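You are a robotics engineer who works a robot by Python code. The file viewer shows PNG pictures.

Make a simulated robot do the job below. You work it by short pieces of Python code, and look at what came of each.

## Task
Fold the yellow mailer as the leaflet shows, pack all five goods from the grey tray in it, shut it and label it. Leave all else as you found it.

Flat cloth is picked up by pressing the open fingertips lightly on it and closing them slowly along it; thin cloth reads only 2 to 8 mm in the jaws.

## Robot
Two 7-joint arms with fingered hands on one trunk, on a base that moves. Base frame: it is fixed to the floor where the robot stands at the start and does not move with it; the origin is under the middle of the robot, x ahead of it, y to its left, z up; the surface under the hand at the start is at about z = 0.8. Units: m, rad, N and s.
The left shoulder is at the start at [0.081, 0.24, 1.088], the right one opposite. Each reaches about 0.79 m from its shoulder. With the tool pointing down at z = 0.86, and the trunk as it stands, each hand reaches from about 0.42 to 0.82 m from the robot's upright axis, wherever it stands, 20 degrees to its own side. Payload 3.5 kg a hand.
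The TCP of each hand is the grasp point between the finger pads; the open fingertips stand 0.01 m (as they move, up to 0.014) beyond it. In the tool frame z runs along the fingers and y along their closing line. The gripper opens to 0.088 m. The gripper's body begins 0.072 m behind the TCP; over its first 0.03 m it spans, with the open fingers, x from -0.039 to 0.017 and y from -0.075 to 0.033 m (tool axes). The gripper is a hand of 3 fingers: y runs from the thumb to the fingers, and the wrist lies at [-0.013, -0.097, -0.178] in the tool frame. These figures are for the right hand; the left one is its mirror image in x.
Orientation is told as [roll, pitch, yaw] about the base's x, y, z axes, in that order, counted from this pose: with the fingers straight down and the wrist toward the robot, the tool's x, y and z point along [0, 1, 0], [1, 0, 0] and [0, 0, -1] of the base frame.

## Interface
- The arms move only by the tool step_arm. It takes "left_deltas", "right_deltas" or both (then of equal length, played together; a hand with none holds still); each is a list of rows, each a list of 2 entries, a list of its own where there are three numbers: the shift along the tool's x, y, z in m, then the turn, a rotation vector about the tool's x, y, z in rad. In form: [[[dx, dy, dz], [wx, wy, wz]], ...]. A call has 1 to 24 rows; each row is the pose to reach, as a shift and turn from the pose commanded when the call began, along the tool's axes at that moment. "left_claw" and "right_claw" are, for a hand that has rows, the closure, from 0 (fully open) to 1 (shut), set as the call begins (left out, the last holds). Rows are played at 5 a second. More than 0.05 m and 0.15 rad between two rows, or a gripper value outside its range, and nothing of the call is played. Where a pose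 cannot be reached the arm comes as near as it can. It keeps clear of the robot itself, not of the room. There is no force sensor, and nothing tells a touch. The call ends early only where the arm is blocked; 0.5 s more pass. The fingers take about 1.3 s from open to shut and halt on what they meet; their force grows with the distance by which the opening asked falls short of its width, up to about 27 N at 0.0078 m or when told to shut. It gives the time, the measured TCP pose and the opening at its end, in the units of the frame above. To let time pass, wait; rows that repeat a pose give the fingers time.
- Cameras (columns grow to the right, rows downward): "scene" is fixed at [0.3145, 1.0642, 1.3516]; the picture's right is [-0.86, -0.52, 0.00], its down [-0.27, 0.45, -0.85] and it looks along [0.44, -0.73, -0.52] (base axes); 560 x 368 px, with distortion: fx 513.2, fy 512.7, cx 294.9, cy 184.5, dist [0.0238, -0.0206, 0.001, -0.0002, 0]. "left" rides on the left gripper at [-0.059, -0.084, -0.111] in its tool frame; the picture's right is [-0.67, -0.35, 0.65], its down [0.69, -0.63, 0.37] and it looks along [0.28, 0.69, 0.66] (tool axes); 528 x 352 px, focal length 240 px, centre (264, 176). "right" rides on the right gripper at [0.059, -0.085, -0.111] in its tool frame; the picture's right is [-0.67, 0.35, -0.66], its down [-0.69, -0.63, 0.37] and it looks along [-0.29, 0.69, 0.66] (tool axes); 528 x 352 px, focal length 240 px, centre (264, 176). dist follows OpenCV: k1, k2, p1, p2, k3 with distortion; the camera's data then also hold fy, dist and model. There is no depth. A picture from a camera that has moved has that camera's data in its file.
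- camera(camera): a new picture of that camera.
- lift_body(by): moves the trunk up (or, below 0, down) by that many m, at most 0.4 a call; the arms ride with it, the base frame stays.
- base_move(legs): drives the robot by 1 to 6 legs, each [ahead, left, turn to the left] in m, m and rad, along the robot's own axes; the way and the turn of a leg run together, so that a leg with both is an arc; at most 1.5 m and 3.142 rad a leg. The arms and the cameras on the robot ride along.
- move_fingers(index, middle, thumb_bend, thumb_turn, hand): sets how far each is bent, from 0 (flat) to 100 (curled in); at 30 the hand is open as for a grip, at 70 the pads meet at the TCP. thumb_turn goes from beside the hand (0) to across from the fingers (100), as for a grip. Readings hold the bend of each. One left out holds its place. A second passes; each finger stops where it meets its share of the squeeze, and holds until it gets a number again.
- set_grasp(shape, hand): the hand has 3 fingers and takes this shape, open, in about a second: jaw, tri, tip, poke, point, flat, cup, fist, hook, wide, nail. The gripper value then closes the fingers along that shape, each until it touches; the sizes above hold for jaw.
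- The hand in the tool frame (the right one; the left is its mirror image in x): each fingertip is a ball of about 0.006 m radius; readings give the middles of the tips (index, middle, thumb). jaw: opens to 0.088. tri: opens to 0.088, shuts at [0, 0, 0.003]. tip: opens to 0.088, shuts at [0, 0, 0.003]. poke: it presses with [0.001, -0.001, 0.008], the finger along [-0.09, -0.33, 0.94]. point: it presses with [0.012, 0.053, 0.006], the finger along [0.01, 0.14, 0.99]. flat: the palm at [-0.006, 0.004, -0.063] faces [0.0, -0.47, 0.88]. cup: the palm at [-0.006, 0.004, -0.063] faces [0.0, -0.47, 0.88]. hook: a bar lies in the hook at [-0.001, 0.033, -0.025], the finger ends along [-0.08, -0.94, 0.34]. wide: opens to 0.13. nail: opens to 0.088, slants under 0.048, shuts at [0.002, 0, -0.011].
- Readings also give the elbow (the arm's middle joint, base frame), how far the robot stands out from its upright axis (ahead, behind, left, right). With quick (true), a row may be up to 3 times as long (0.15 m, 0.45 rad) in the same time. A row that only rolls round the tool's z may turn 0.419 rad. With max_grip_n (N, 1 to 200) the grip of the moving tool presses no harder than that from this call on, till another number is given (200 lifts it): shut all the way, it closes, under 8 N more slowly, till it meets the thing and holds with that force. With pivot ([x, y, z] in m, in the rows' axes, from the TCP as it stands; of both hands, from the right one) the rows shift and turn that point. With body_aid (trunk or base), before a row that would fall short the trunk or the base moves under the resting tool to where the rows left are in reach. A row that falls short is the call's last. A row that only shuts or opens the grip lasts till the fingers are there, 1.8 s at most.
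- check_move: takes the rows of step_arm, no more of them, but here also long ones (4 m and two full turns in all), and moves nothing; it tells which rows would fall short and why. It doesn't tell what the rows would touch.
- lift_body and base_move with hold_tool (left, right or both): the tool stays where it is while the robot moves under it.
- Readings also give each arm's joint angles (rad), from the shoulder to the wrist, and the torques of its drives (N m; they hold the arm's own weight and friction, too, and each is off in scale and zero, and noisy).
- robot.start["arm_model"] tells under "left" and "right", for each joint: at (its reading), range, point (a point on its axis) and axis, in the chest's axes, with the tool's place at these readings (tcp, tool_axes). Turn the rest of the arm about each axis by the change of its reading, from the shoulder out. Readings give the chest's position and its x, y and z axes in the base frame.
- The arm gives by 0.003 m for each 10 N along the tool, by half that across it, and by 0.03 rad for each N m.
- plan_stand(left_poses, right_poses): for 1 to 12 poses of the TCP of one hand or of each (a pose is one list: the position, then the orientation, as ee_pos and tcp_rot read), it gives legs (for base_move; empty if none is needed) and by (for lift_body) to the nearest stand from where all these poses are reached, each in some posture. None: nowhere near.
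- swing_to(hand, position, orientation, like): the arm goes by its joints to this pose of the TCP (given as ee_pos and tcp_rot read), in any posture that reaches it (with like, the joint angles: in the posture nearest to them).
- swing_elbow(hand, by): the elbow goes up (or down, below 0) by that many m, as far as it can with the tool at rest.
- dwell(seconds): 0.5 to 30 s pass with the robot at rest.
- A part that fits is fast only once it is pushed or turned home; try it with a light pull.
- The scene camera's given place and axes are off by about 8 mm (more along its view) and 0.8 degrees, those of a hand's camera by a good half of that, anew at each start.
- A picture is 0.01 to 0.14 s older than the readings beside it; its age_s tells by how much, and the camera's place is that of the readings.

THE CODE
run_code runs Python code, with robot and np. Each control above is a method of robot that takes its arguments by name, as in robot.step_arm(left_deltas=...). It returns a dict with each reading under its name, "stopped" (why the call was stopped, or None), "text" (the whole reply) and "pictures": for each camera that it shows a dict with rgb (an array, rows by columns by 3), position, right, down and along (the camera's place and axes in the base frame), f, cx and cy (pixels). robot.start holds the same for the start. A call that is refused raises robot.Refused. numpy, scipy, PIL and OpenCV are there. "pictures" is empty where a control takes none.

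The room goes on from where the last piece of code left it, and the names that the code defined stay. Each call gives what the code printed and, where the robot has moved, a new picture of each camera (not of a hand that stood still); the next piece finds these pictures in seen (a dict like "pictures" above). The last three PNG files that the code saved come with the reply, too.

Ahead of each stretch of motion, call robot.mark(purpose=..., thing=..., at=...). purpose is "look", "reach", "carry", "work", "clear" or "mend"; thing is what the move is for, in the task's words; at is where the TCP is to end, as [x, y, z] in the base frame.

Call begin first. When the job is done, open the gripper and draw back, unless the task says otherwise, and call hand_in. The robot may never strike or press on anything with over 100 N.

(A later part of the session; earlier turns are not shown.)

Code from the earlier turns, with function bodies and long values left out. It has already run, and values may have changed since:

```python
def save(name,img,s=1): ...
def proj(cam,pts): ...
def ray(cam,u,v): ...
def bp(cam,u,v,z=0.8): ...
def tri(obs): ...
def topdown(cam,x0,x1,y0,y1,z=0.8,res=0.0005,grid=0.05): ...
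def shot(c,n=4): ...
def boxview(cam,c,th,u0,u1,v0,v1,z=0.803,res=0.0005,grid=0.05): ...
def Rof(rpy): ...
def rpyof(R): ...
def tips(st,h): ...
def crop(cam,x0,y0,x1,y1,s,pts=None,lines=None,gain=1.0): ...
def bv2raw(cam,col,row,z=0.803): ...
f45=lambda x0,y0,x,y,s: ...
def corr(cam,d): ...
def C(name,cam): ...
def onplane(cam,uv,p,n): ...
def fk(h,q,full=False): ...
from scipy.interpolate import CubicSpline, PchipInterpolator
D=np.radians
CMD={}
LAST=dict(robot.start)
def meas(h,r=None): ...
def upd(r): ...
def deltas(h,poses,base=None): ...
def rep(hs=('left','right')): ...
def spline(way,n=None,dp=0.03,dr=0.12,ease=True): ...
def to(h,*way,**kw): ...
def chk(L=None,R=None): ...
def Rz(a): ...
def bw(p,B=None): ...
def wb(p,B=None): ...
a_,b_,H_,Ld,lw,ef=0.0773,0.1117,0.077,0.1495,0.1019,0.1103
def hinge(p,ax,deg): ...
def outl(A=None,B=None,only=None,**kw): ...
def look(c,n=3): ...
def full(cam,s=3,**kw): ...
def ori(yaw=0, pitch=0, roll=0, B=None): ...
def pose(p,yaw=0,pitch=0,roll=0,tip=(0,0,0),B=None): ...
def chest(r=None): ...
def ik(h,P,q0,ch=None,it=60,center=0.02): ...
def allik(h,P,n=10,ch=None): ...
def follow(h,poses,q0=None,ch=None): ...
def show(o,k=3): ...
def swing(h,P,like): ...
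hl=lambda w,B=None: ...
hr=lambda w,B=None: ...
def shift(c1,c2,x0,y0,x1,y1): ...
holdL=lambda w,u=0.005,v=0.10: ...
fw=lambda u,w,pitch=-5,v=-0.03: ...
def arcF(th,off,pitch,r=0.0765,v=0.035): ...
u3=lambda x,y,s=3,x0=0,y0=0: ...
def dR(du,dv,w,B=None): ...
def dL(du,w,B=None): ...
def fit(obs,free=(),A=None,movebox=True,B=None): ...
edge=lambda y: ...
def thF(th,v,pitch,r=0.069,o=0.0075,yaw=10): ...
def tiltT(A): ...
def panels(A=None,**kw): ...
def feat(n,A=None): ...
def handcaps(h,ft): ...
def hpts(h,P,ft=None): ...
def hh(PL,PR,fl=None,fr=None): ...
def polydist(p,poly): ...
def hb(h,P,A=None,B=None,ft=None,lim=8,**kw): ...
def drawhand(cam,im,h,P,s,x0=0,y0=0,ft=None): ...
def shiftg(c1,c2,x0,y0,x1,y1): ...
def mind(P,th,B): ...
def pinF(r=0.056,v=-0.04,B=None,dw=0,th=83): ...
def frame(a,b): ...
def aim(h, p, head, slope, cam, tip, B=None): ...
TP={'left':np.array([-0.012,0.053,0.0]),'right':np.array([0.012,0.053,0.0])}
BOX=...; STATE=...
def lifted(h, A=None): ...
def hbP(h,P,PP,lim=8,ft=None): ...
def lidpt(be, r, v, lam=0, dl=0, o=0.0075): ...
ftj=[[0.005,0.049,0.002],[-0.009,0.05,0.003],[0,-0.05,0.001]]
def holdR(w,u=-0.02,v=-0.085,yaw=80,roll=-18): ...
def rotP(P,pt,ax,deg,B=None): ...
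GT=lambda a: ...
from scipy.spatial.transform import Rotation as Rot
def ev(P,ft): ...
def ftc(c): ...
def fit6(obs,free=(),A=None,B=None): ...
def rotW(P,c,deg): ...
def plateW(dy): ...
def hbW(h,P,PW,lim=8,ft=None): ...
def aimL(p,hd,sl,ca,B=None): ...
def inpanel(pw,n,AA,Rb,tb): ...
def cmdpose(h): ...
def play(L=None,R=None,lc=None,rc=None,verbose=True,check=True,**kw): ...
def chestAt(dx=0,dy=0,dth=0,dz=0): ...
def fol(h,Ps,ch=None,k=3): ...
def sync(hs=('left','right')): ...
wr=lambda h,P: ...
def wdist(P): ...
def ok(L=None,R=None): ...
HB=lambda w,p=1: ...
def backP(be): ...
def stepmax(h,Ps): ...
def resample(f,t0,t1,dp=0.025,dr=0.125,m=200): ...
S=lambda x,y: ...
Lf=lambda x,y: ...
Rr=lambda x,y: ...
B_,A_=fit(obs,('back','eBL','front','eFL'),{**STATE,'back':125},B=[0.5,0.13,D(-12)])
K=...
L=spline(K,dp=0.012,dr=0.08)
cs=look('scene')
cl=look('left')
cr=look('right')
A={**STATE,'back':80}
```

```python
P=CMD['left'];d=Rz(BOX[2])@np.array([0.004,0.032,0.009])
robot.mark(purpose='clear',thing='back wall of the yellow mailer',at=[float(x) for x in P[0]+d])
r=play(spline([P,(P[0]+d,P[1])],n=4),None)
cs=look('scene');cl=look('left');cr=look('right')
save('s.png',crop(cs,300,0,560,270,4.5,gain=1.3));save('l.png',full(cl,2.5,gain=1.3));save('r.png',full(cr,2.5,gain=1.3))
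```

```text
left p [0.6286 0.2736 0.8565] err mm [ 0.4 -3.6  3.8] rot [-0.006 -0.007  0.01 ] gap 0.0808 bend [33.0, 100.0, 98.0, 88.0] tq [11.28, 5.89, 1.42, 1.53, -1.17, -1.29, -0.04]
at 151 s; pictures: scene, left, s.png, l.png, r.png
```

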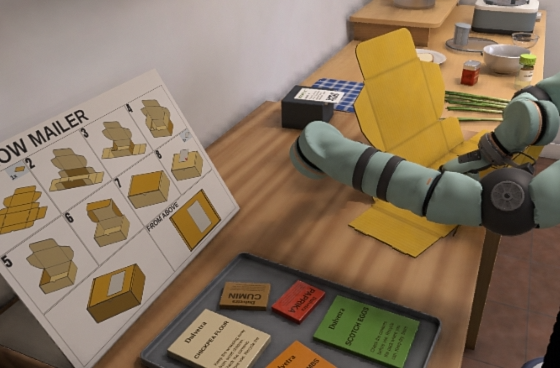

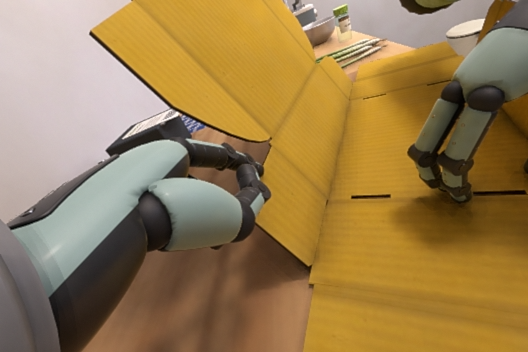

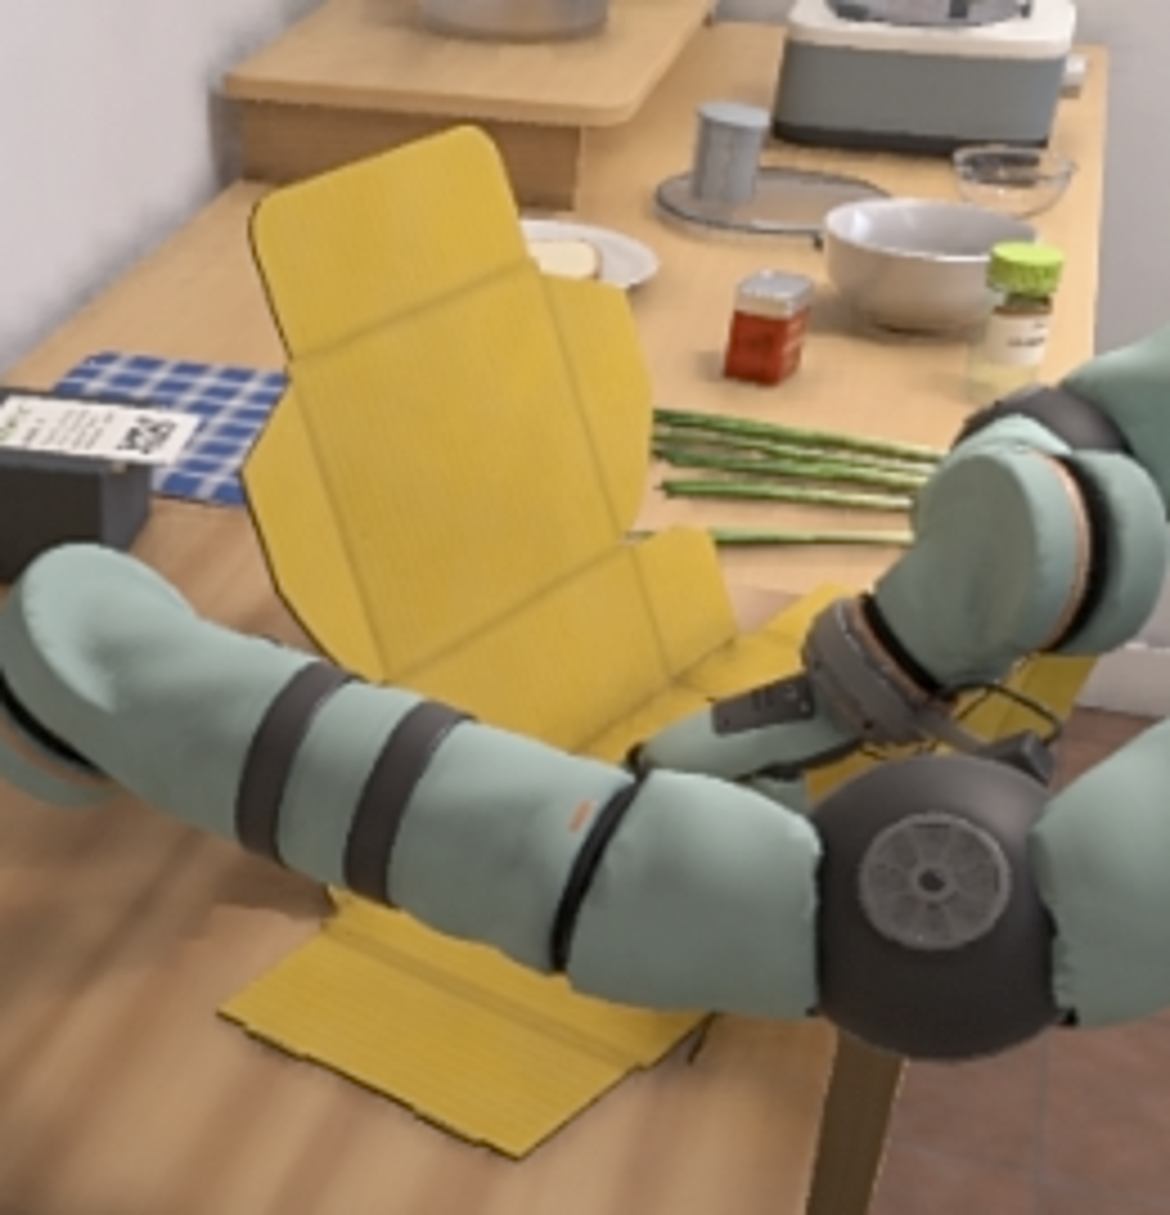

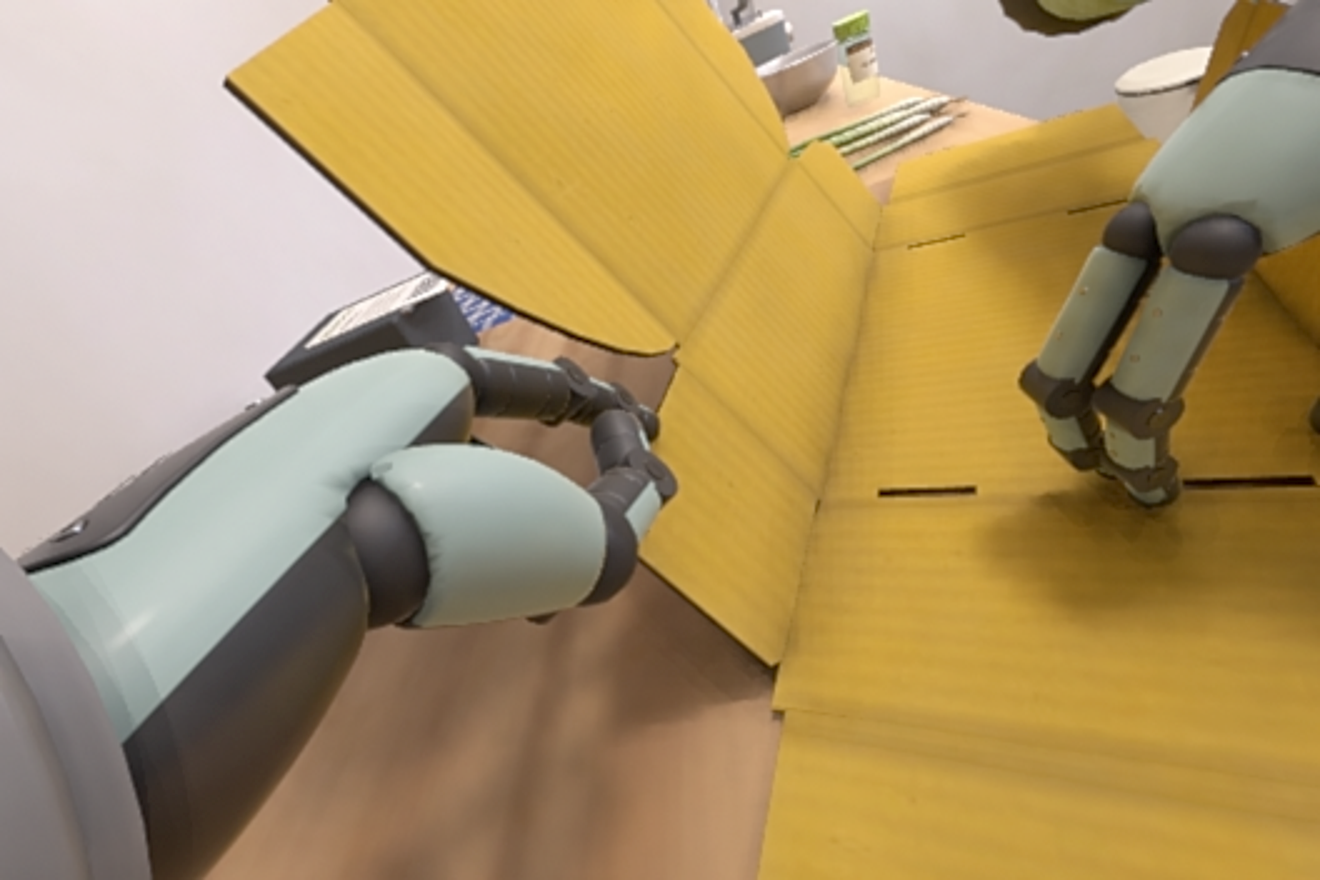

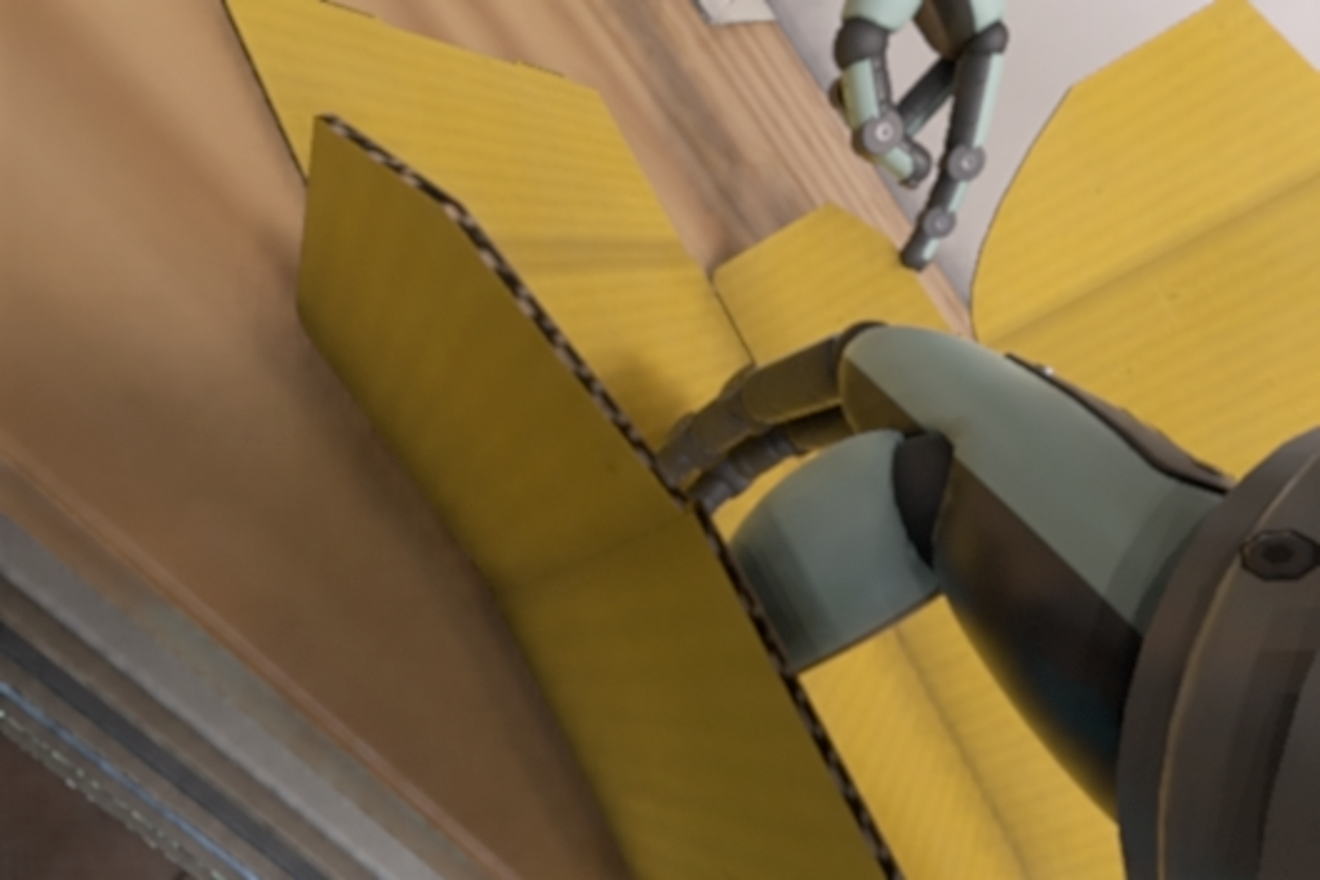

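```python
S=lambda x,y:u3(x,y,4.5,300,0);Lf=lambda x,y:u3(x,y,2.5);Rr=Lf
obs=[(cs,('iL',1),S(218,1012)),(cs,('iL',2),S(520,1156)),(cs,('lid',3),S(290,360)),(cs,('lid',2),S(536,262)),(cs,('lid',1),S(626,541)),(cs,('dL',3),S(272,592)),(cs,('dL',4),S(243,470)),(cs,('dR',4),S(627,290)),
(cl,'B2L',Lf(879,493)),(cl,'B1L',Lf(976,489)),(cl,'F2L',Lf(1314,481)),(cl,'B2R',Lf(907,247)),(cl,'B1R',Lf(964,235)),(cl,('sL',1),Lf(773,710)),(cl,('lid',0),Lf(681,345)),(cl,('dL',4),Lf(227,78)),(cl,('dL',3),Lf(432,265)),(cl,('eBL',1),Lf(774,664)),(cl,('lid',1),Lf(790,156)),
(cr,('iL',1),Rr(597,90)),(cr,('eBL',2),Rr(829,204)),(cr,('dL',3),Rr(1072,87))]
B_,A_=fit(obs,('back','lid','eBL','dL','dR'),{**STATE,'back':60})
print(wb(tips(LAST,'left'),B_));print(hb('left',meas('left'),A_,B_,lim=8),hb('right',meas('right'),A_,B_,lim=4))
print(np.round(panels(A_)['eBL'],3))
save('r.png',crop(cr,280,30,440,160,7,gain=1.2))
```

```text
box [0.5036 0.109 ] -12.4 {'back': np.float64(64.8), 'lid': np.float64(-1.0), 'eBL': np.float64(-0.6), 'dL': np.float64(12.0), 'dR': np.float64(2.5)} res [-1.6 -0.6 -2.2  0.  -1.6  1.3 -0.6 -0.6 -1.7  1.4  1.   0.2 -1.4  0.2 -0.2 -0.5 -0.7 -1.  -0.3 -0.7  0.5 -1.9  0.3 -0.7  0.6 -0.9 -0.5 -2.7  0.7 -1.1 -1.
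 -1.4  1.9  0.5 -0.1  3.   0.7  1.  -0.3  0.7 -0.2 -2.  -3.1  1.5]
[[0.1071 0.1445 0.071 ]
 [0.0997 0.2177 0.0942]
 [0.0951 0.1701 0.0888]]
{'eBL:ix2': 6, 'eBL:ix3': -4} {'base:ix3': 3, 'base:mid3': 2, 'base:th3': 1, 'front:th1': -3, 'front:th2': -5, 'front:th3': -4, 'sL:ix3': 2, 'table:th3': 4}
[[0.078 0.11  0.004]
 [0.078 0.182 0.003]
 [0.103 0.182 0.055]
 [0.108 0.16  0.067]
 [0.109 0.11  0.07 ]]
at 151 s; pictures: r.png
```

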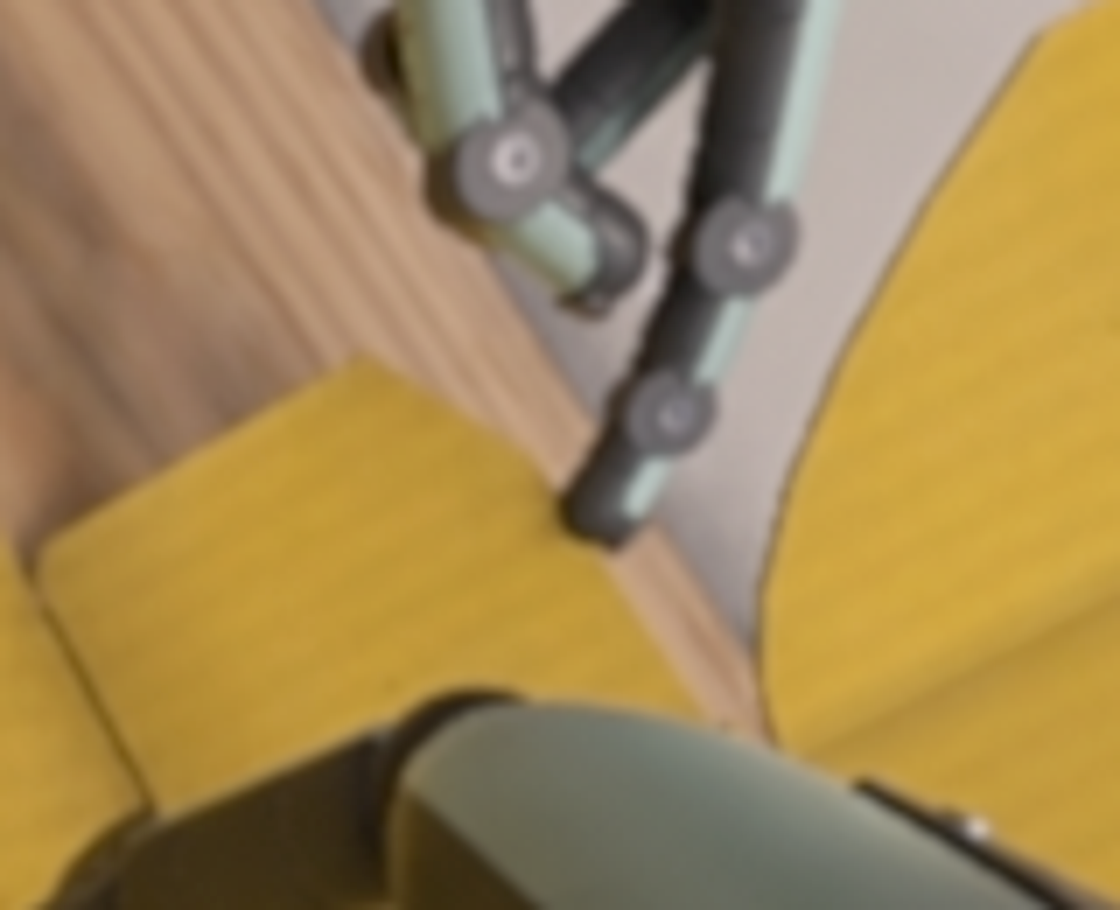

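```python
BOX[:]=list(B_);STATE.update(back=65,lid=-1,dL=12,dR=2)
def earpt(end,sg,th,be,r,s,o=0.0078):
    t=1 if end=='B' else -1
    e=np.array([t*np.cos(D(be)),0,np.sin(D(be))]);n=np.array([-t*np.sin(D(be)),0,np.cos(D(be))]);vv=np.array([0,sg,0.])
    d=np.cos(D(th))*vv+np.sin(D(th))*n;m=np.sin(D(th))*vv-np.cos(D(th))*n
    return np.array([t*a_,sg*0.11,0.002])+r*e+s*d+o*m
def aimH(h,p,hd,sl,ca=0,B=None):
    # camera side up, rolled by ca about the finger (positive: thumb side down)
    dw=np.array([np.cos(D(hd))*np.cos(D(sl)),np.sin(D(hd))*np.cos(D(sl)),-np.sin(D(sl))]);up=np.array([0,0,1.]);up=up-dw*(dw@up);up/=np.linalg.norm(up)
    side=np.cross(dw,up)*(1 if h=='left' else -1)
    return aim(h,p,hd,sl,up*np.cos(D(ca))+side*np.sin(D(ca)),TP[h],B)
TP['left']=np.array([-0.0115,0.052,0.001])
def earB(th,sg=1,h='left'):
    be=STATE['back']+12*np.cos(D(th))*np.clip(th/60,0,1)
    o=np.interp(th,[-20,0,35],[0.016,0.014,0.0078]);s=np.interp(th,[0,40,100],[0.058,0.056,0.054])
    return aimH(h,earpt('B',sg,th,be,0.034,s,o),sg*np.interp(th,[0,60,145],[-72,-72,-62]),np.interp(th,[0,60,145],[16,20,30]),np.interp(th,[0,90],[25,15])),{'back':be,'eB'+'RL'[sg>0]:max(th,0)}
def earF(th,sg=1,h='left'):
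    be=STATE['front']+14*np.cos(D(th))*np.clip(th/60,0,1)
    return aimH(h,earpt('F',sg,th,be,0.045,0.055),sg*np.interp(th,[0,60,145],[-58,-68,-88]),np.interp(th,[0,145],[40,45]),10),{'front':be,'eF'+'RL'[sg>0]:max(th,-8)}
HM=lambda w:pose((0.0,-0.035,w),72,1,-5)
print(hb('right',HM(0.0115),STATE,ft=ftj,lim=10),wb(HM(0.0115)[0]+np.array(ftj)@HM(0)[1].T))
for f,A0 in ((earB,{}),(earF,{'eBL':80})):
  for th in (-18,0,20,40,60,90,120,145):
    P,A=f(th);print(th,np.round(wb(P[0]+P[1]@TP['left']),3),round(wdist(P),3),hb('left',P,{**STATE,**A0,**A},lim=5),hh(P,HM(0.0115),fr=ftj))
print(wb(CMD['left'][0]+CMD['left'][1]@TP['left']),Rot.from_matrix(CMD['left'][1].T@earB(-18)[0][1]).magnitude())
```

```text
{'base:ix3': 1, 'base:mid3': 1, 'base:th3': 0, 'table:ix3': 4, 'table:mid3': 4, 'table:th3': 3} [[ 0.0106  0.0131  0.0099]
 [ 0.0242  0.0097  0.0102]
 [-0.0154 -0.0826  0.0096]]
-18 [0.122 0.16  0.019] 0.588 {'eBL:th2': 4, 'eBL:th3': 3} (159, 'ix3', 'mid2')
0 [0.104 0.168 0.027] 0.574 {} (157, 'ix3', 'mid2')
20 [0.081 0.167 0.037] 0.549 {'eBL:ix3': 2} (147, 'ix3', 'mid1')
40 [0.06  0.158 0.044] 0.524 {'eBL:ix3': 0} (132, 'ix3', 'mid1')
60 [0.047 0.144 0.048] 0.504 {'eBL:ix3': 0} (116, 'ix3', 'mid1')
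90 [0.042 0.118 0.056] 0.471 {'eBL:ix3': 2} (89, 'ix3', 'mid1')
120 [0.051 0.09  0.057] 0.454 {'eBL:ix3': 3} (64, 'ix3', 'mid1')
145 [0.066 0.07  0.051] 0.452 {'eBL:ix3': 3} (52, 'ix3', 'mid1')
-18 [-0.109  0.16   0.042] 0.318 {'eFL:ix1': 3, 'eFL:ix2': 2} (176, 'ix3', 'ix1')
0 [-0.093  0.165  0.045] 0.333 {'eFL:ix1': 3, 'eFL:ix2': -4, 'eFL:ix3': -1} (170, 'ix3', 'ix1')
20 [-0.07   0.164  0.048] 0.36 {'eFL:ix2': 1, 'eFL:ix3': 2} (158, 'ix3', 'ix1')
40 [-0.05   0.157  0.048] 0.382 {'eFL:ix2': 4, 'eFL:ix3': 4} (144, 'ix3', 'ix1')
60 [-0.036  0.144  0.049] 0.398 {'eFL:ix3': 3} (127, 'ix3', 'ix1')
90 [-0.031  0.118  0.056] 0.41 {'eFL:ix3': 2} (101, 'ix3', 'ix1')
120 [-0.041  0.089  0.06 ] 0.409 {'eFL:ix3': 1} (81, 'ix3', 'ix1')
145 [-0.058  0.069  0.058] 0.402 {'eFL:ix3': 0} (75, 'ix2', 'ix1')
[0.107  0.1452 0.0694] 0.6669321254318809
at 151 s; pictures: none, as the robot has not moved
```

```python
def earF(th,sg=1,h='left'):
    be=STATE['front']+14*np.cos(D(th))*np.clip(th/60,0,1)
    return aimH(h,earpt('F',sg,th,be,0.045,0.055),sg*np.interp(th,[0,60,145],[-45,-66,-88]),np.interp(th,[0,145],[35,45]),10),{'front':be,'eF'+'RL'[sg>0]:max(th,-8)}
PR=CMD['right'];pr=wb(PR[0]);print(pr)
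R=spline([PR,pose((pr[0]+0.012,pr[1]-0.004,0.028),28,1),pose((-0.008,0.04,0.04),52,1,-3),HM(0.03)],n=8)+spline([HM(0.03),HM(0.0065)],n=3)
for i,P in enumerate(R): print(hb('right',P,STATE,ft=ftc(max(0,0.55-0.15*(i+1))),lim=3),end=' ')
K=[CMD['left'],aimH('left',(0.112,0.172,0.082),-80,25,40),aimH('left',(0.120,0.200,0.060),-70,22,30),aimH('left',(0.116,0.194,0.031),-70,17,25),earB(0)[0]]
L=spline(K,n=11);print([ (hb('left',P,STATE,lim=3),round(wdist(P),3)) for P in L],stepmax('left',L),stepmax('right',R),ok(L,R))
robot.mark(purpose='reach',thing='back left ear of the yellow mailer',at=[float(x) for x in L[-1][0]])
r=play(L,R,rc=0)
cs=look('scene');cl=look('left');cr=look('right')
save('s.png',crop(cs,300,0,560,270,4.5,gain=1.3,lines=outl(STATE)));save('l.png',full(cl,2.5,gain=1.3,lines=outl(STATE)));save('r.png',full(cr,2.5,gain=1.3,lines=outl(STATE)))
```

```text
[-0.0443  0.1004  0.008 ]
{} {} {} {} {} {} {} {} {} {} {'base:ix3': -4, 'base:mid3': -4, 'base:th3': -5, 'table:ix3': -1, 'table:mid3': -1, 'table:th3': -2} [({'eBL:ix3': -2}, np.float64(0.581)), ({}, np.float64(0.581)), ({}, np.float64(0.582)), ({}, np.float64(0.583)), ({}, np.float64(0.582)), ({}, np.float64(0.58)), ({}, np.float64(0.579)), ({}, np.float64(0.579)), ({}, np.float64(0.585)), ({}, np.float64(0.583)), ({}, np.float64(0.574))] (np.float64(0.022885627016122047), 0.0849662366937097) (np.float64(0.024014815067763855), 0.11840161202588868) OK
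  left p [0.6056 0.2884 0.8153] err mm [ 0.3  0.4 -0.6] rot [ 0.003 -0.002  0.008] gap 0.0001 bend [28.0, 100.0, 98.0, 88.0] tq [14.14, 5.63, 3.94, 3.18, 0.52, 0.22, 0.11]
  right p [0.4962 0.0738 0.8117] err mm [ 0.1 -1.   5.2] rot [ 0.002 -0.011  0.002] gap 0.0875 bend [30.0, 30.0, 30.0, 97.0] tq [4.27, 2.73, 1.63, 2.47, 0.39, -0.03, -0.12]
at 154 s; pictures: scene, right, left, s.png, l.png, r.png
```

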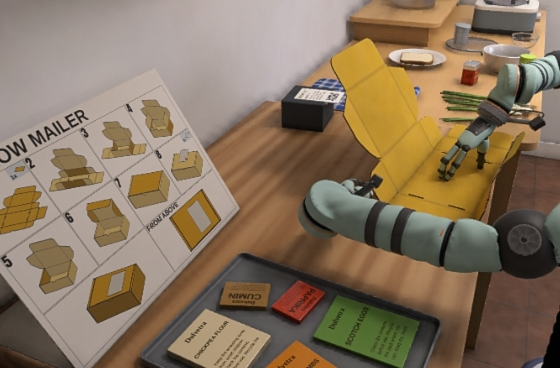

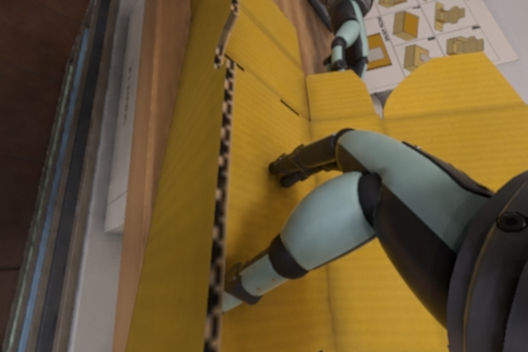

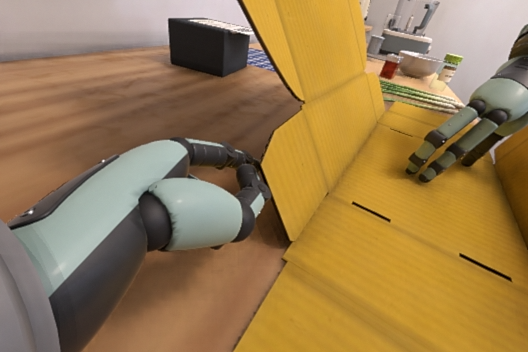

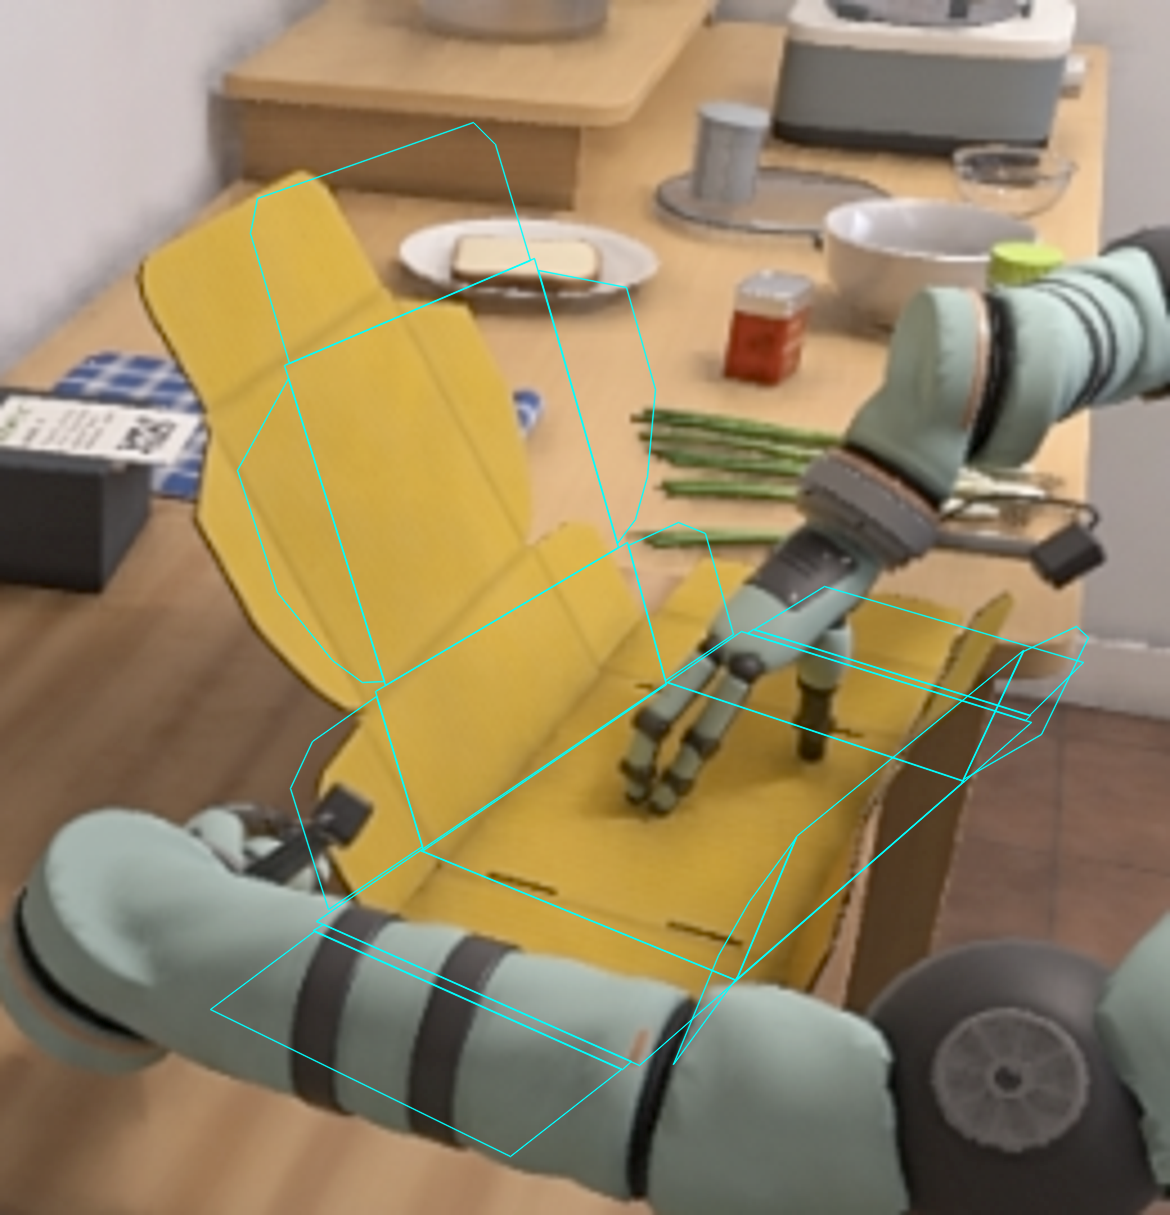

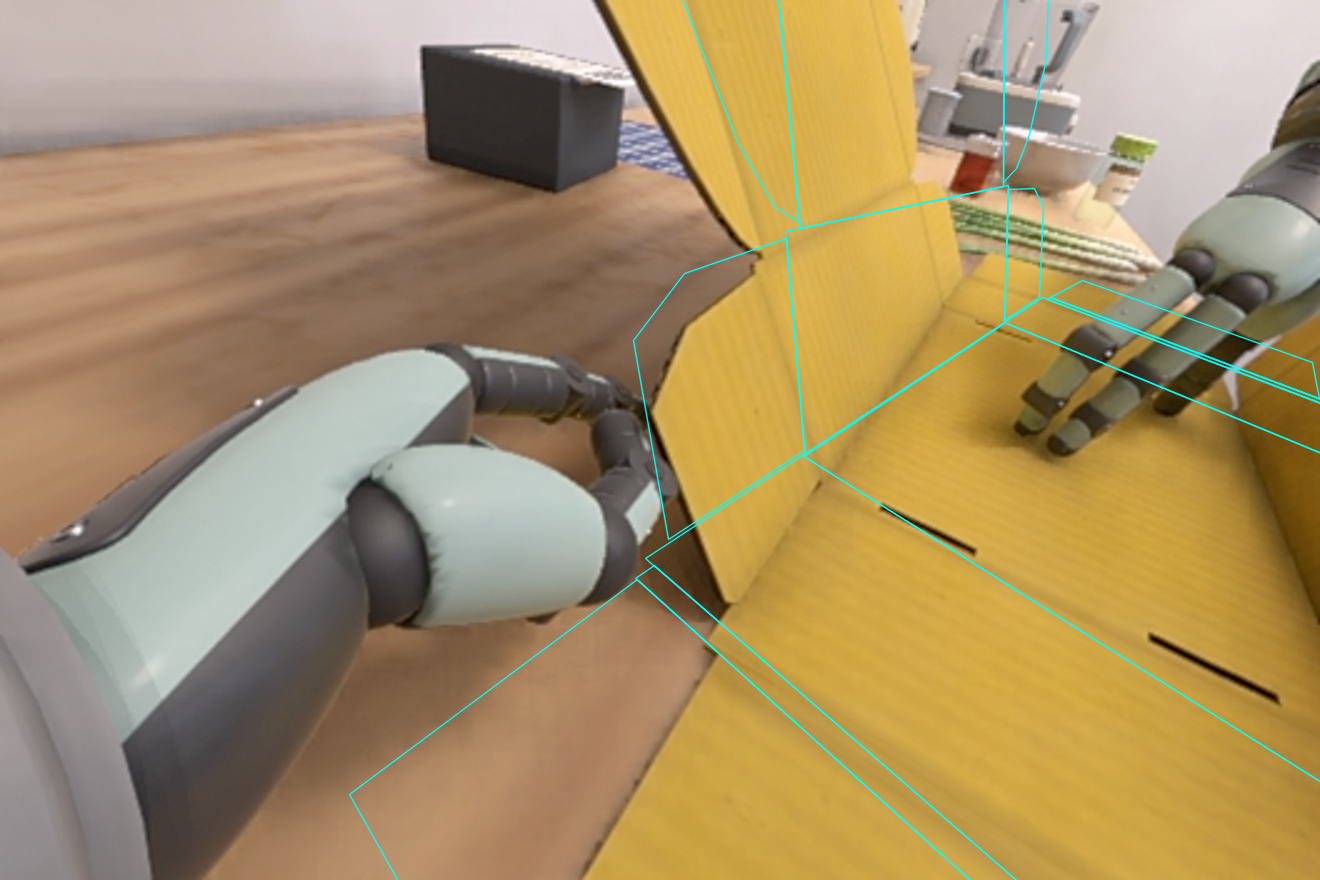

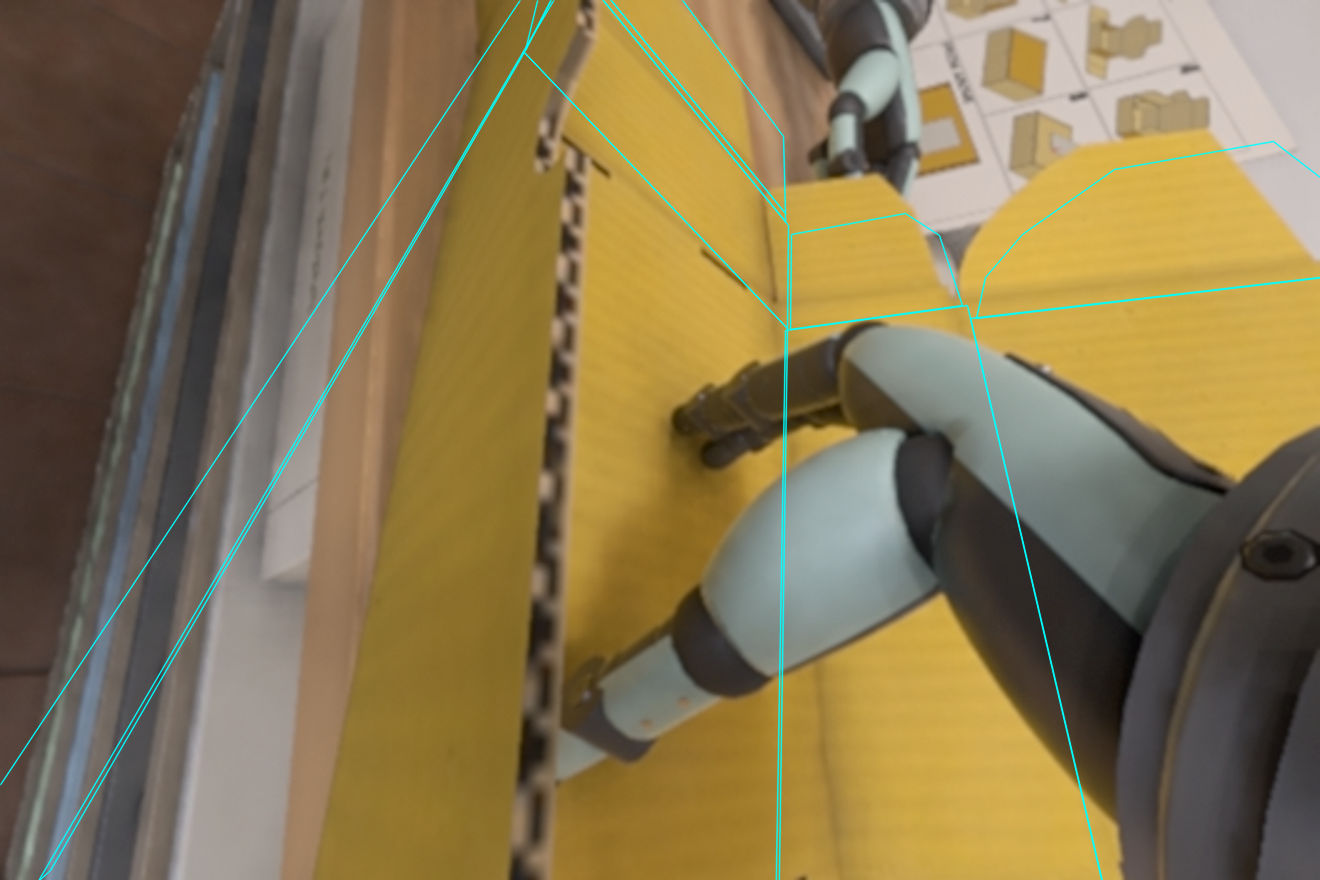

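```python
S=lambda x,y:u3(x,y,4.5,300,0);Lf=lambda x,y:u3(x,y,2.5);Rr=Lf
obs=[(cs,'B2L',S(489,875)),(cs,'B1L',S(556,891)),(cs,'F1L',S(668,924)),(cs,'F2L',S(743,943)),(cs,'F2R',S(863,735)),(cs,'B2R',S(637,686)),(cs,('lid',3),S(207,414)),(cs,('lid',2),S(395,298)),(cs,('lid',1),S(529,546)),(cs,('dL',4),S(197,514)),(cs,('dR',4),S(468,308)),
(cl,'B2L',Lf(881,507)),(cl,'B1L',Lf(976,551)),(cl,'F1L',Lf(1149,636)),(cl,'F2L',Lf(1278,699)),(cl,'B2R',Lf(976,321)),(cl,'B1R',Lf(1031,340)),(cl,('sL',1),Lf(708,646)),(cl,('eBL',1),Lf(727,601)),(cl,('eBL',2),Lf(652,414)),(cl,('eBL',3),Lf(688,325)),(cl,('lid',1),Lf(914,181)),
(cr,'B2L',Rr(745,286)),(cr,'B1L',Rr(702,251)),(cr,'F1L',Rr(609,175)),(cr,('eBL',2),Rr(877,175)),(cr,('dL',4),Rr(1208,129))]
B_,A_=fit(obs,('back','lid','eBL','dL','dR'),{**STATE,'back':60},B=[0.52,0.12,0.05])
print(wb(tips(LAST,'left'),B_),wb(tips(LAST,'right'),B_));print(hb('left',meas('left'),A_,B_,lim=12),hb('right',meas('right'),A_,B_,lim=8))
save('s.png',crop(cs,300,0,560,270,4.5,gain=1.3,lines=outl(A_,B_)))
```

```text
box [0.5147 0.1011] -0.6 {'back': np.float64(57.3), 'lid': np.float64(-2.0), 'eBL': np.float64(0.5), 'dL': np.float64(11.5), 'dR': np.float64(-0.4)} res [-1.5 -0.2 -1.3  0.4 -1.3  0.  -1.7  0.3 -1.   0.3 -0.9 -0.3 -0.4 -0.1 -1.3 -2.6 -0.6  0.3 -0.4  0.7 -0.3 -0.5  0.5 -1.4  0.8 -0.6  2.4 -0.6  3.5 -0.5  0.5
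 -0.8  0.8 -0.6 -0.2 -2.2 -0.6  4.4  0.3 -3.2 -1.8 -1.2  0.9 -1.7  0.7  0.7 -0.5 -0.   0.4  1.3  0.3 -0.7 -0.  -0.6]
[[0.1271 0.1516 0.0267]
 [0.1099 0.2281 0.0369]
 [0.1146 0.1805 0.0416]] [[ 0.0024  0.0184  0.011 ]
 [ 0.015   0.012   0.0109]
 [-0.0427 -0.071   0.0096]]
{'eBL:th2': 1, 'eBL:th3': 0} {'base:ix3': 2, 'base:mid3': 2, 'base:th3': 0, 'table:ix3': 5, 'table:mid3': 5, 'table:th3': 3}
at 154 s; pictures: s.png
```

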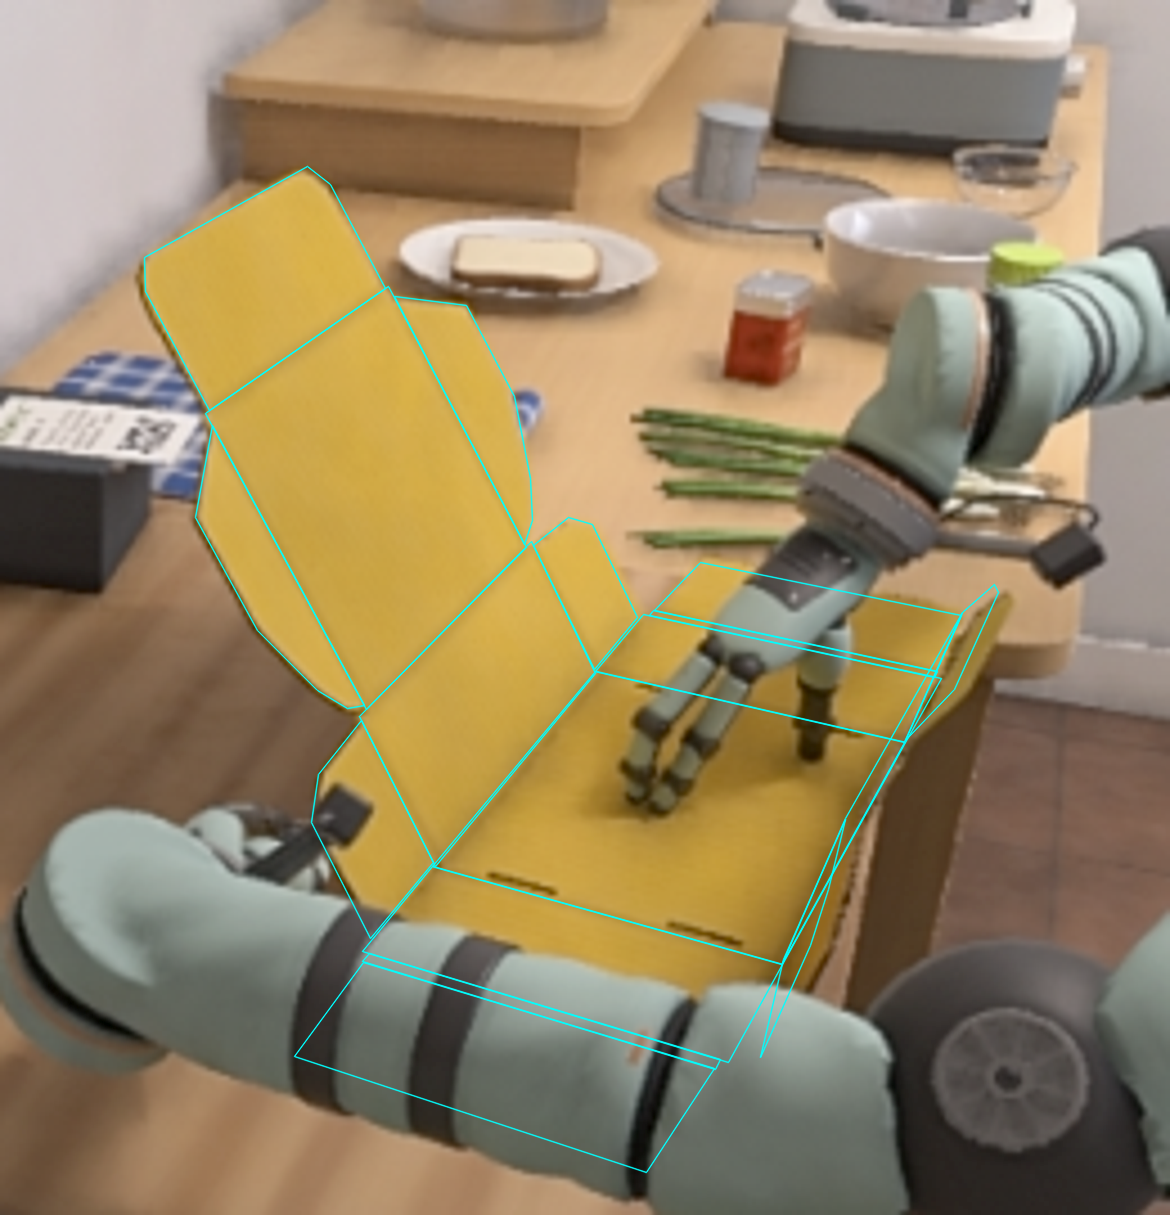

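```python
BOX[:]=list(B_);STATE.update(back=57,lid=-2,dL=11.5,dR=0,front=78)
def wallA(be):
    A={**STATE,'back':be}
    if be>112: A['lid']=112-be
    return A
for be in (57,70,85,100,120,142):
    best=[]
    for hd in (-84,-92,-100,-108,-116):
      for sl in (5,15,25,35,50):
        for ca in (20,45,70,95):
            P=aimH('left',lidpt(be,0.056,0.078),hd,sl,ca)
            if wr('left',P)[2]<0.85: continue
            d=hb('left',P,wallA(be),lim=4);m=min([x for k,x in d.items() if not k.endswith('ix3')]+[4]);best.append((m,round(float(wdist(P)),3),hd,sl,ca))
    for lim in (0.588,0.63):
        print(be,lim,sorted([b for b in best if b[1]<lim],key=lambda t:(-t[0],t[1]))[:4])
```

```text
57 0.588 [(-5, 0.556, -84, 5, 45), (-7, 0.547, -84, 15, 20), (-7, 0.576, -92, 15, 20), (-8, 0.514, -84, 50, 95)]
57 0.63 [(-5, 0.556, -84, 5, 45), (-5, 0.618, -108, 25, 20), (-6, 0.613, -100, 5, 70), (-6, 0.629, -108, 15, 45)]
70 0.588 [(-5, 0.559, -92, 15, 45), (-6, 0.567, -100, 35, 20), (-6, 0.575, -100, 25, 45), (-6, 0.586, -100, 15, 70)]
70 0.63 [(-1, 0.625, -116, 25, 70), (-2, 0.614, -108, 15, 70), (-2, 0.627, -116, 25, 45), (-4, 0.599, -108, 25, 70)]
85 0.588 [(0, 0.584, -108, 25, 70), (-2, 0.57, -108, 35, 70), (-2, 0.57, -116, 50, 70), (-2, 0.572, -116, 50, 45)]
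85 0.63 [(4, 0.627, -116, 15, 70), (3, 0.61, -116, 25, 70), (2, 0.594, -116, 35, 70), (2, 0.629, -116, 15, 45)]
100 0.588 [(4, 0.555, -116, 50, 70), (4, 0.558, -116, 50, 45), (4, 0.579, -116, 35, 70), (4, 0.581, -116, 35, 45)]
100 0.63 [(4, 0.555, -116, 50, 70), (4, 0.558, -116, 50, 45), (4, 0.579, -116, 35, 70), (4, 0.581, -116, 35, 45)]
120 0.588 [(4, 0.475, -92, 50, 95), (4, 0.496, -100, 50, 95), (4, 0.497, -100, 50, 70), (4, 0.501, -100, 50, 45)]
120 0.63 [(4, 0.475, -92, 50, 95), (4, 0.496, -100, 50, 95), (4, 0.497, -100, 50, 70), (4, 0.501, -100, 50, 45)]
142 0.588 [(4, 0.438, -84, 50, 95), (4, 0.441, -84, 50, 70), (4, 0.459, -92, 50, 95), (4, 0.461, -92, 50, 70)]
142 0.63 [(4, 0.438, -84, 50, 95), (4, 0.441, -84, 50, 70), (4, 0.459, -92, 50, 95), (4, 0.461, -92, 50, 70)]
at 154 s; pictures: none, as the robot has not moved
```

```python
H2=lambda w:pose((-0.036,0.04,w),64,1,-12)
P=H2(0.0115);print(wb(P[0]+np.array(ftj)@P[1].T))
for lid in (-20,-25,-30,-35): print(lid,{k:v for k,v in hb('right',P,{**STATE,'back':141,'lid':lid},ft=ftj,lim=8).items() if not k.startswith(('table','base'))})
LB={57:(-86,6,55),70:(-96,15,60),85:(-106,28,70),100:(-108,42,70),120:(-100,50,75),146:(-90,50,75)}
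fK3=PchipInterpolator(list(LB),np.array(list(LB.values()),float))
back2=lambda be:aimH('left',lidpt(be,0.056,0.076),*fK3(be))
K=[CMD['left'],aimH('left',(0.140,0.156,0.046),-82,8,50),aimH('left',(0.134,0.10,0.046),-84,6,55),back2(58)]
L1=spline(K,dp=0.018)
for P in L1: print(np.round(wb(P[0]+P[1]@TP['left']),3),round(wdist(P),3),hb('left',P,STATE,lim=3))
for be in (64,70,78,85,92,100,110,120,130,142): print(be,round(wdist(back2(be)),3),hb('left',back2(be),wallA(be),lim=3))
pr=wb(CMD['right'][0])
R1=spline([CMD['right'],pose((pr[0]-0.003,pr[1]+0.008,0.022),61,1,-6),pose((-0.034,0.035,0.024),64,1,-12),H2(0.006)],n=len(L1))
print(ok(L1+[back2(b) for b in range(64,143,6)],R1),[hb('right',P,STATE,lim=3) for P in R1])
```

```text
[[-0.0185  0.086   0.0094]
 [-0.0056  0.0808  0.0113]
 [-0.0577 -0.005   0.0096]]
-20 {'lid:palm': 6, 'lid:ring': -2, 'lid:wrist': -9, 'tuck:wrist': -10}
-25 {'lid:ring': 7, 'lid:wrist': 4, 'tuck:wrist': 4}
-30 {}
-35 {}
[0.131 0.153 0.031] 0.578 {}
[0.137 0.155 0.036] 0.581 {}
[0.141 0.156 0.04 ] 0.583 {}
[0.141 0.156 0.044] 0.584 {}
[0.139 0.153 0.046] 0.583 {}
[0.138 0.137 0.046] 0.581 {'eBL:th2': 2}
[0.136 0.116 0.046] 0.577 {'eBL:th1': -3, 'eBL:th2': -1}
[0.134 0.098 0.046] 0.575 {'eBL:th1': -8, 'eBL:th2': -3, 'eBL:th3': 2}
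[0.125 0.086 0.046] 0.57 {'back:th3': 1, 'eBL:palm': 2, 'eBL:th1': -13, 'eBL:th2': -8, 'eBL:th3': -4}
[0.113 0.076 0.046] 0.562 {'back:ix1': -6, 'back:ix2': -6, 'back:ix3': -2, 'back:th2': 2, 'back:th3': -1, 'lid:ix1': -7, 'lid:ix2': -6, 'eBL:ix1': -3, 'eBL:ix2': 0, 'eBL:mid2': 1, 'eBL:mid3': -2, 'eBL:palm': 0, 'eBL:th1': -5, 'eBL:th2': -2, 'eBL:th3': -1, 'dL:ix1': -7, 'dL:ix2': -6, 'dL:palm': -2}
64 0.568 {'back:ix1': -1, 'back:ix2': -1, 'back:ix3': 1, 'back:th3': -4, 'lid:ix1': -3, 'lid:ix2': -2, 'eBL:ix1': 2, 'eBL:mid3': 2, 'eBL:th1': -9, 'eBL:th2': -4, 'eBL:th3': -3, 'dL:ix1': -3, 'dL:ix2': -2, 'dL:palm': -7}
70 0.572 {'back:ix1': 3, 'back:ix2': 1, 'back:ix3': 1, 'back:th3': -6, 'lid:ix1': -1, 'lid:ix2': 0, 'eBL:th1': -13, 'eBL:th2': -8, 'eBL:th3': -5, 'dL:ix1': -1, 'dL:ix2': 1, 'dL:palm': -3}
78 0.577 {'back:ix2': 2, 'back:ix3': 1, 'back:th3': -5, 'lid:ix1': 2, 'lid:ix2': 2, 'eBL:th1': -5, 'eBL:th2': -5, 'eBL:th3': -5, 'dL:ix1': 2, 'dL:palm': 2}
85 0.573 {'back:ix2': 2, 'back:ix3': 1, 'back:th3': -2, 'lid:th3': 3, 'eBL:th1': 3, 'eBL:th2': -2, 'eBL:th3': -1}
92 0.561 {'back:ix3': 1, 'back:th3': 0, 'lid:th3': 1, 'eBL:th2': 0, 'eBL:th3': 1, 'dL:th3': 2}
100 0.545 {'back:ix3': 1, 'back:th3': 3, 'lid:th3': 3}
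110 0.521 {'back:ix3': 2}
120 0.497 {'back:ix3': 2}
130 0.479 {'back:ix3': 2}
142 0.459 {'back:ix3': 2}
OK [{}, {}, {}, {}, {}, {}, {}, {}, {}, {'base:ix3': -5, 'base:mid3': -3, 'base:th3': -5, 'table:ix3': -2, 'table:mid3': 0, 'table:th3': -2}]
at 154 s; pictures: scene
```

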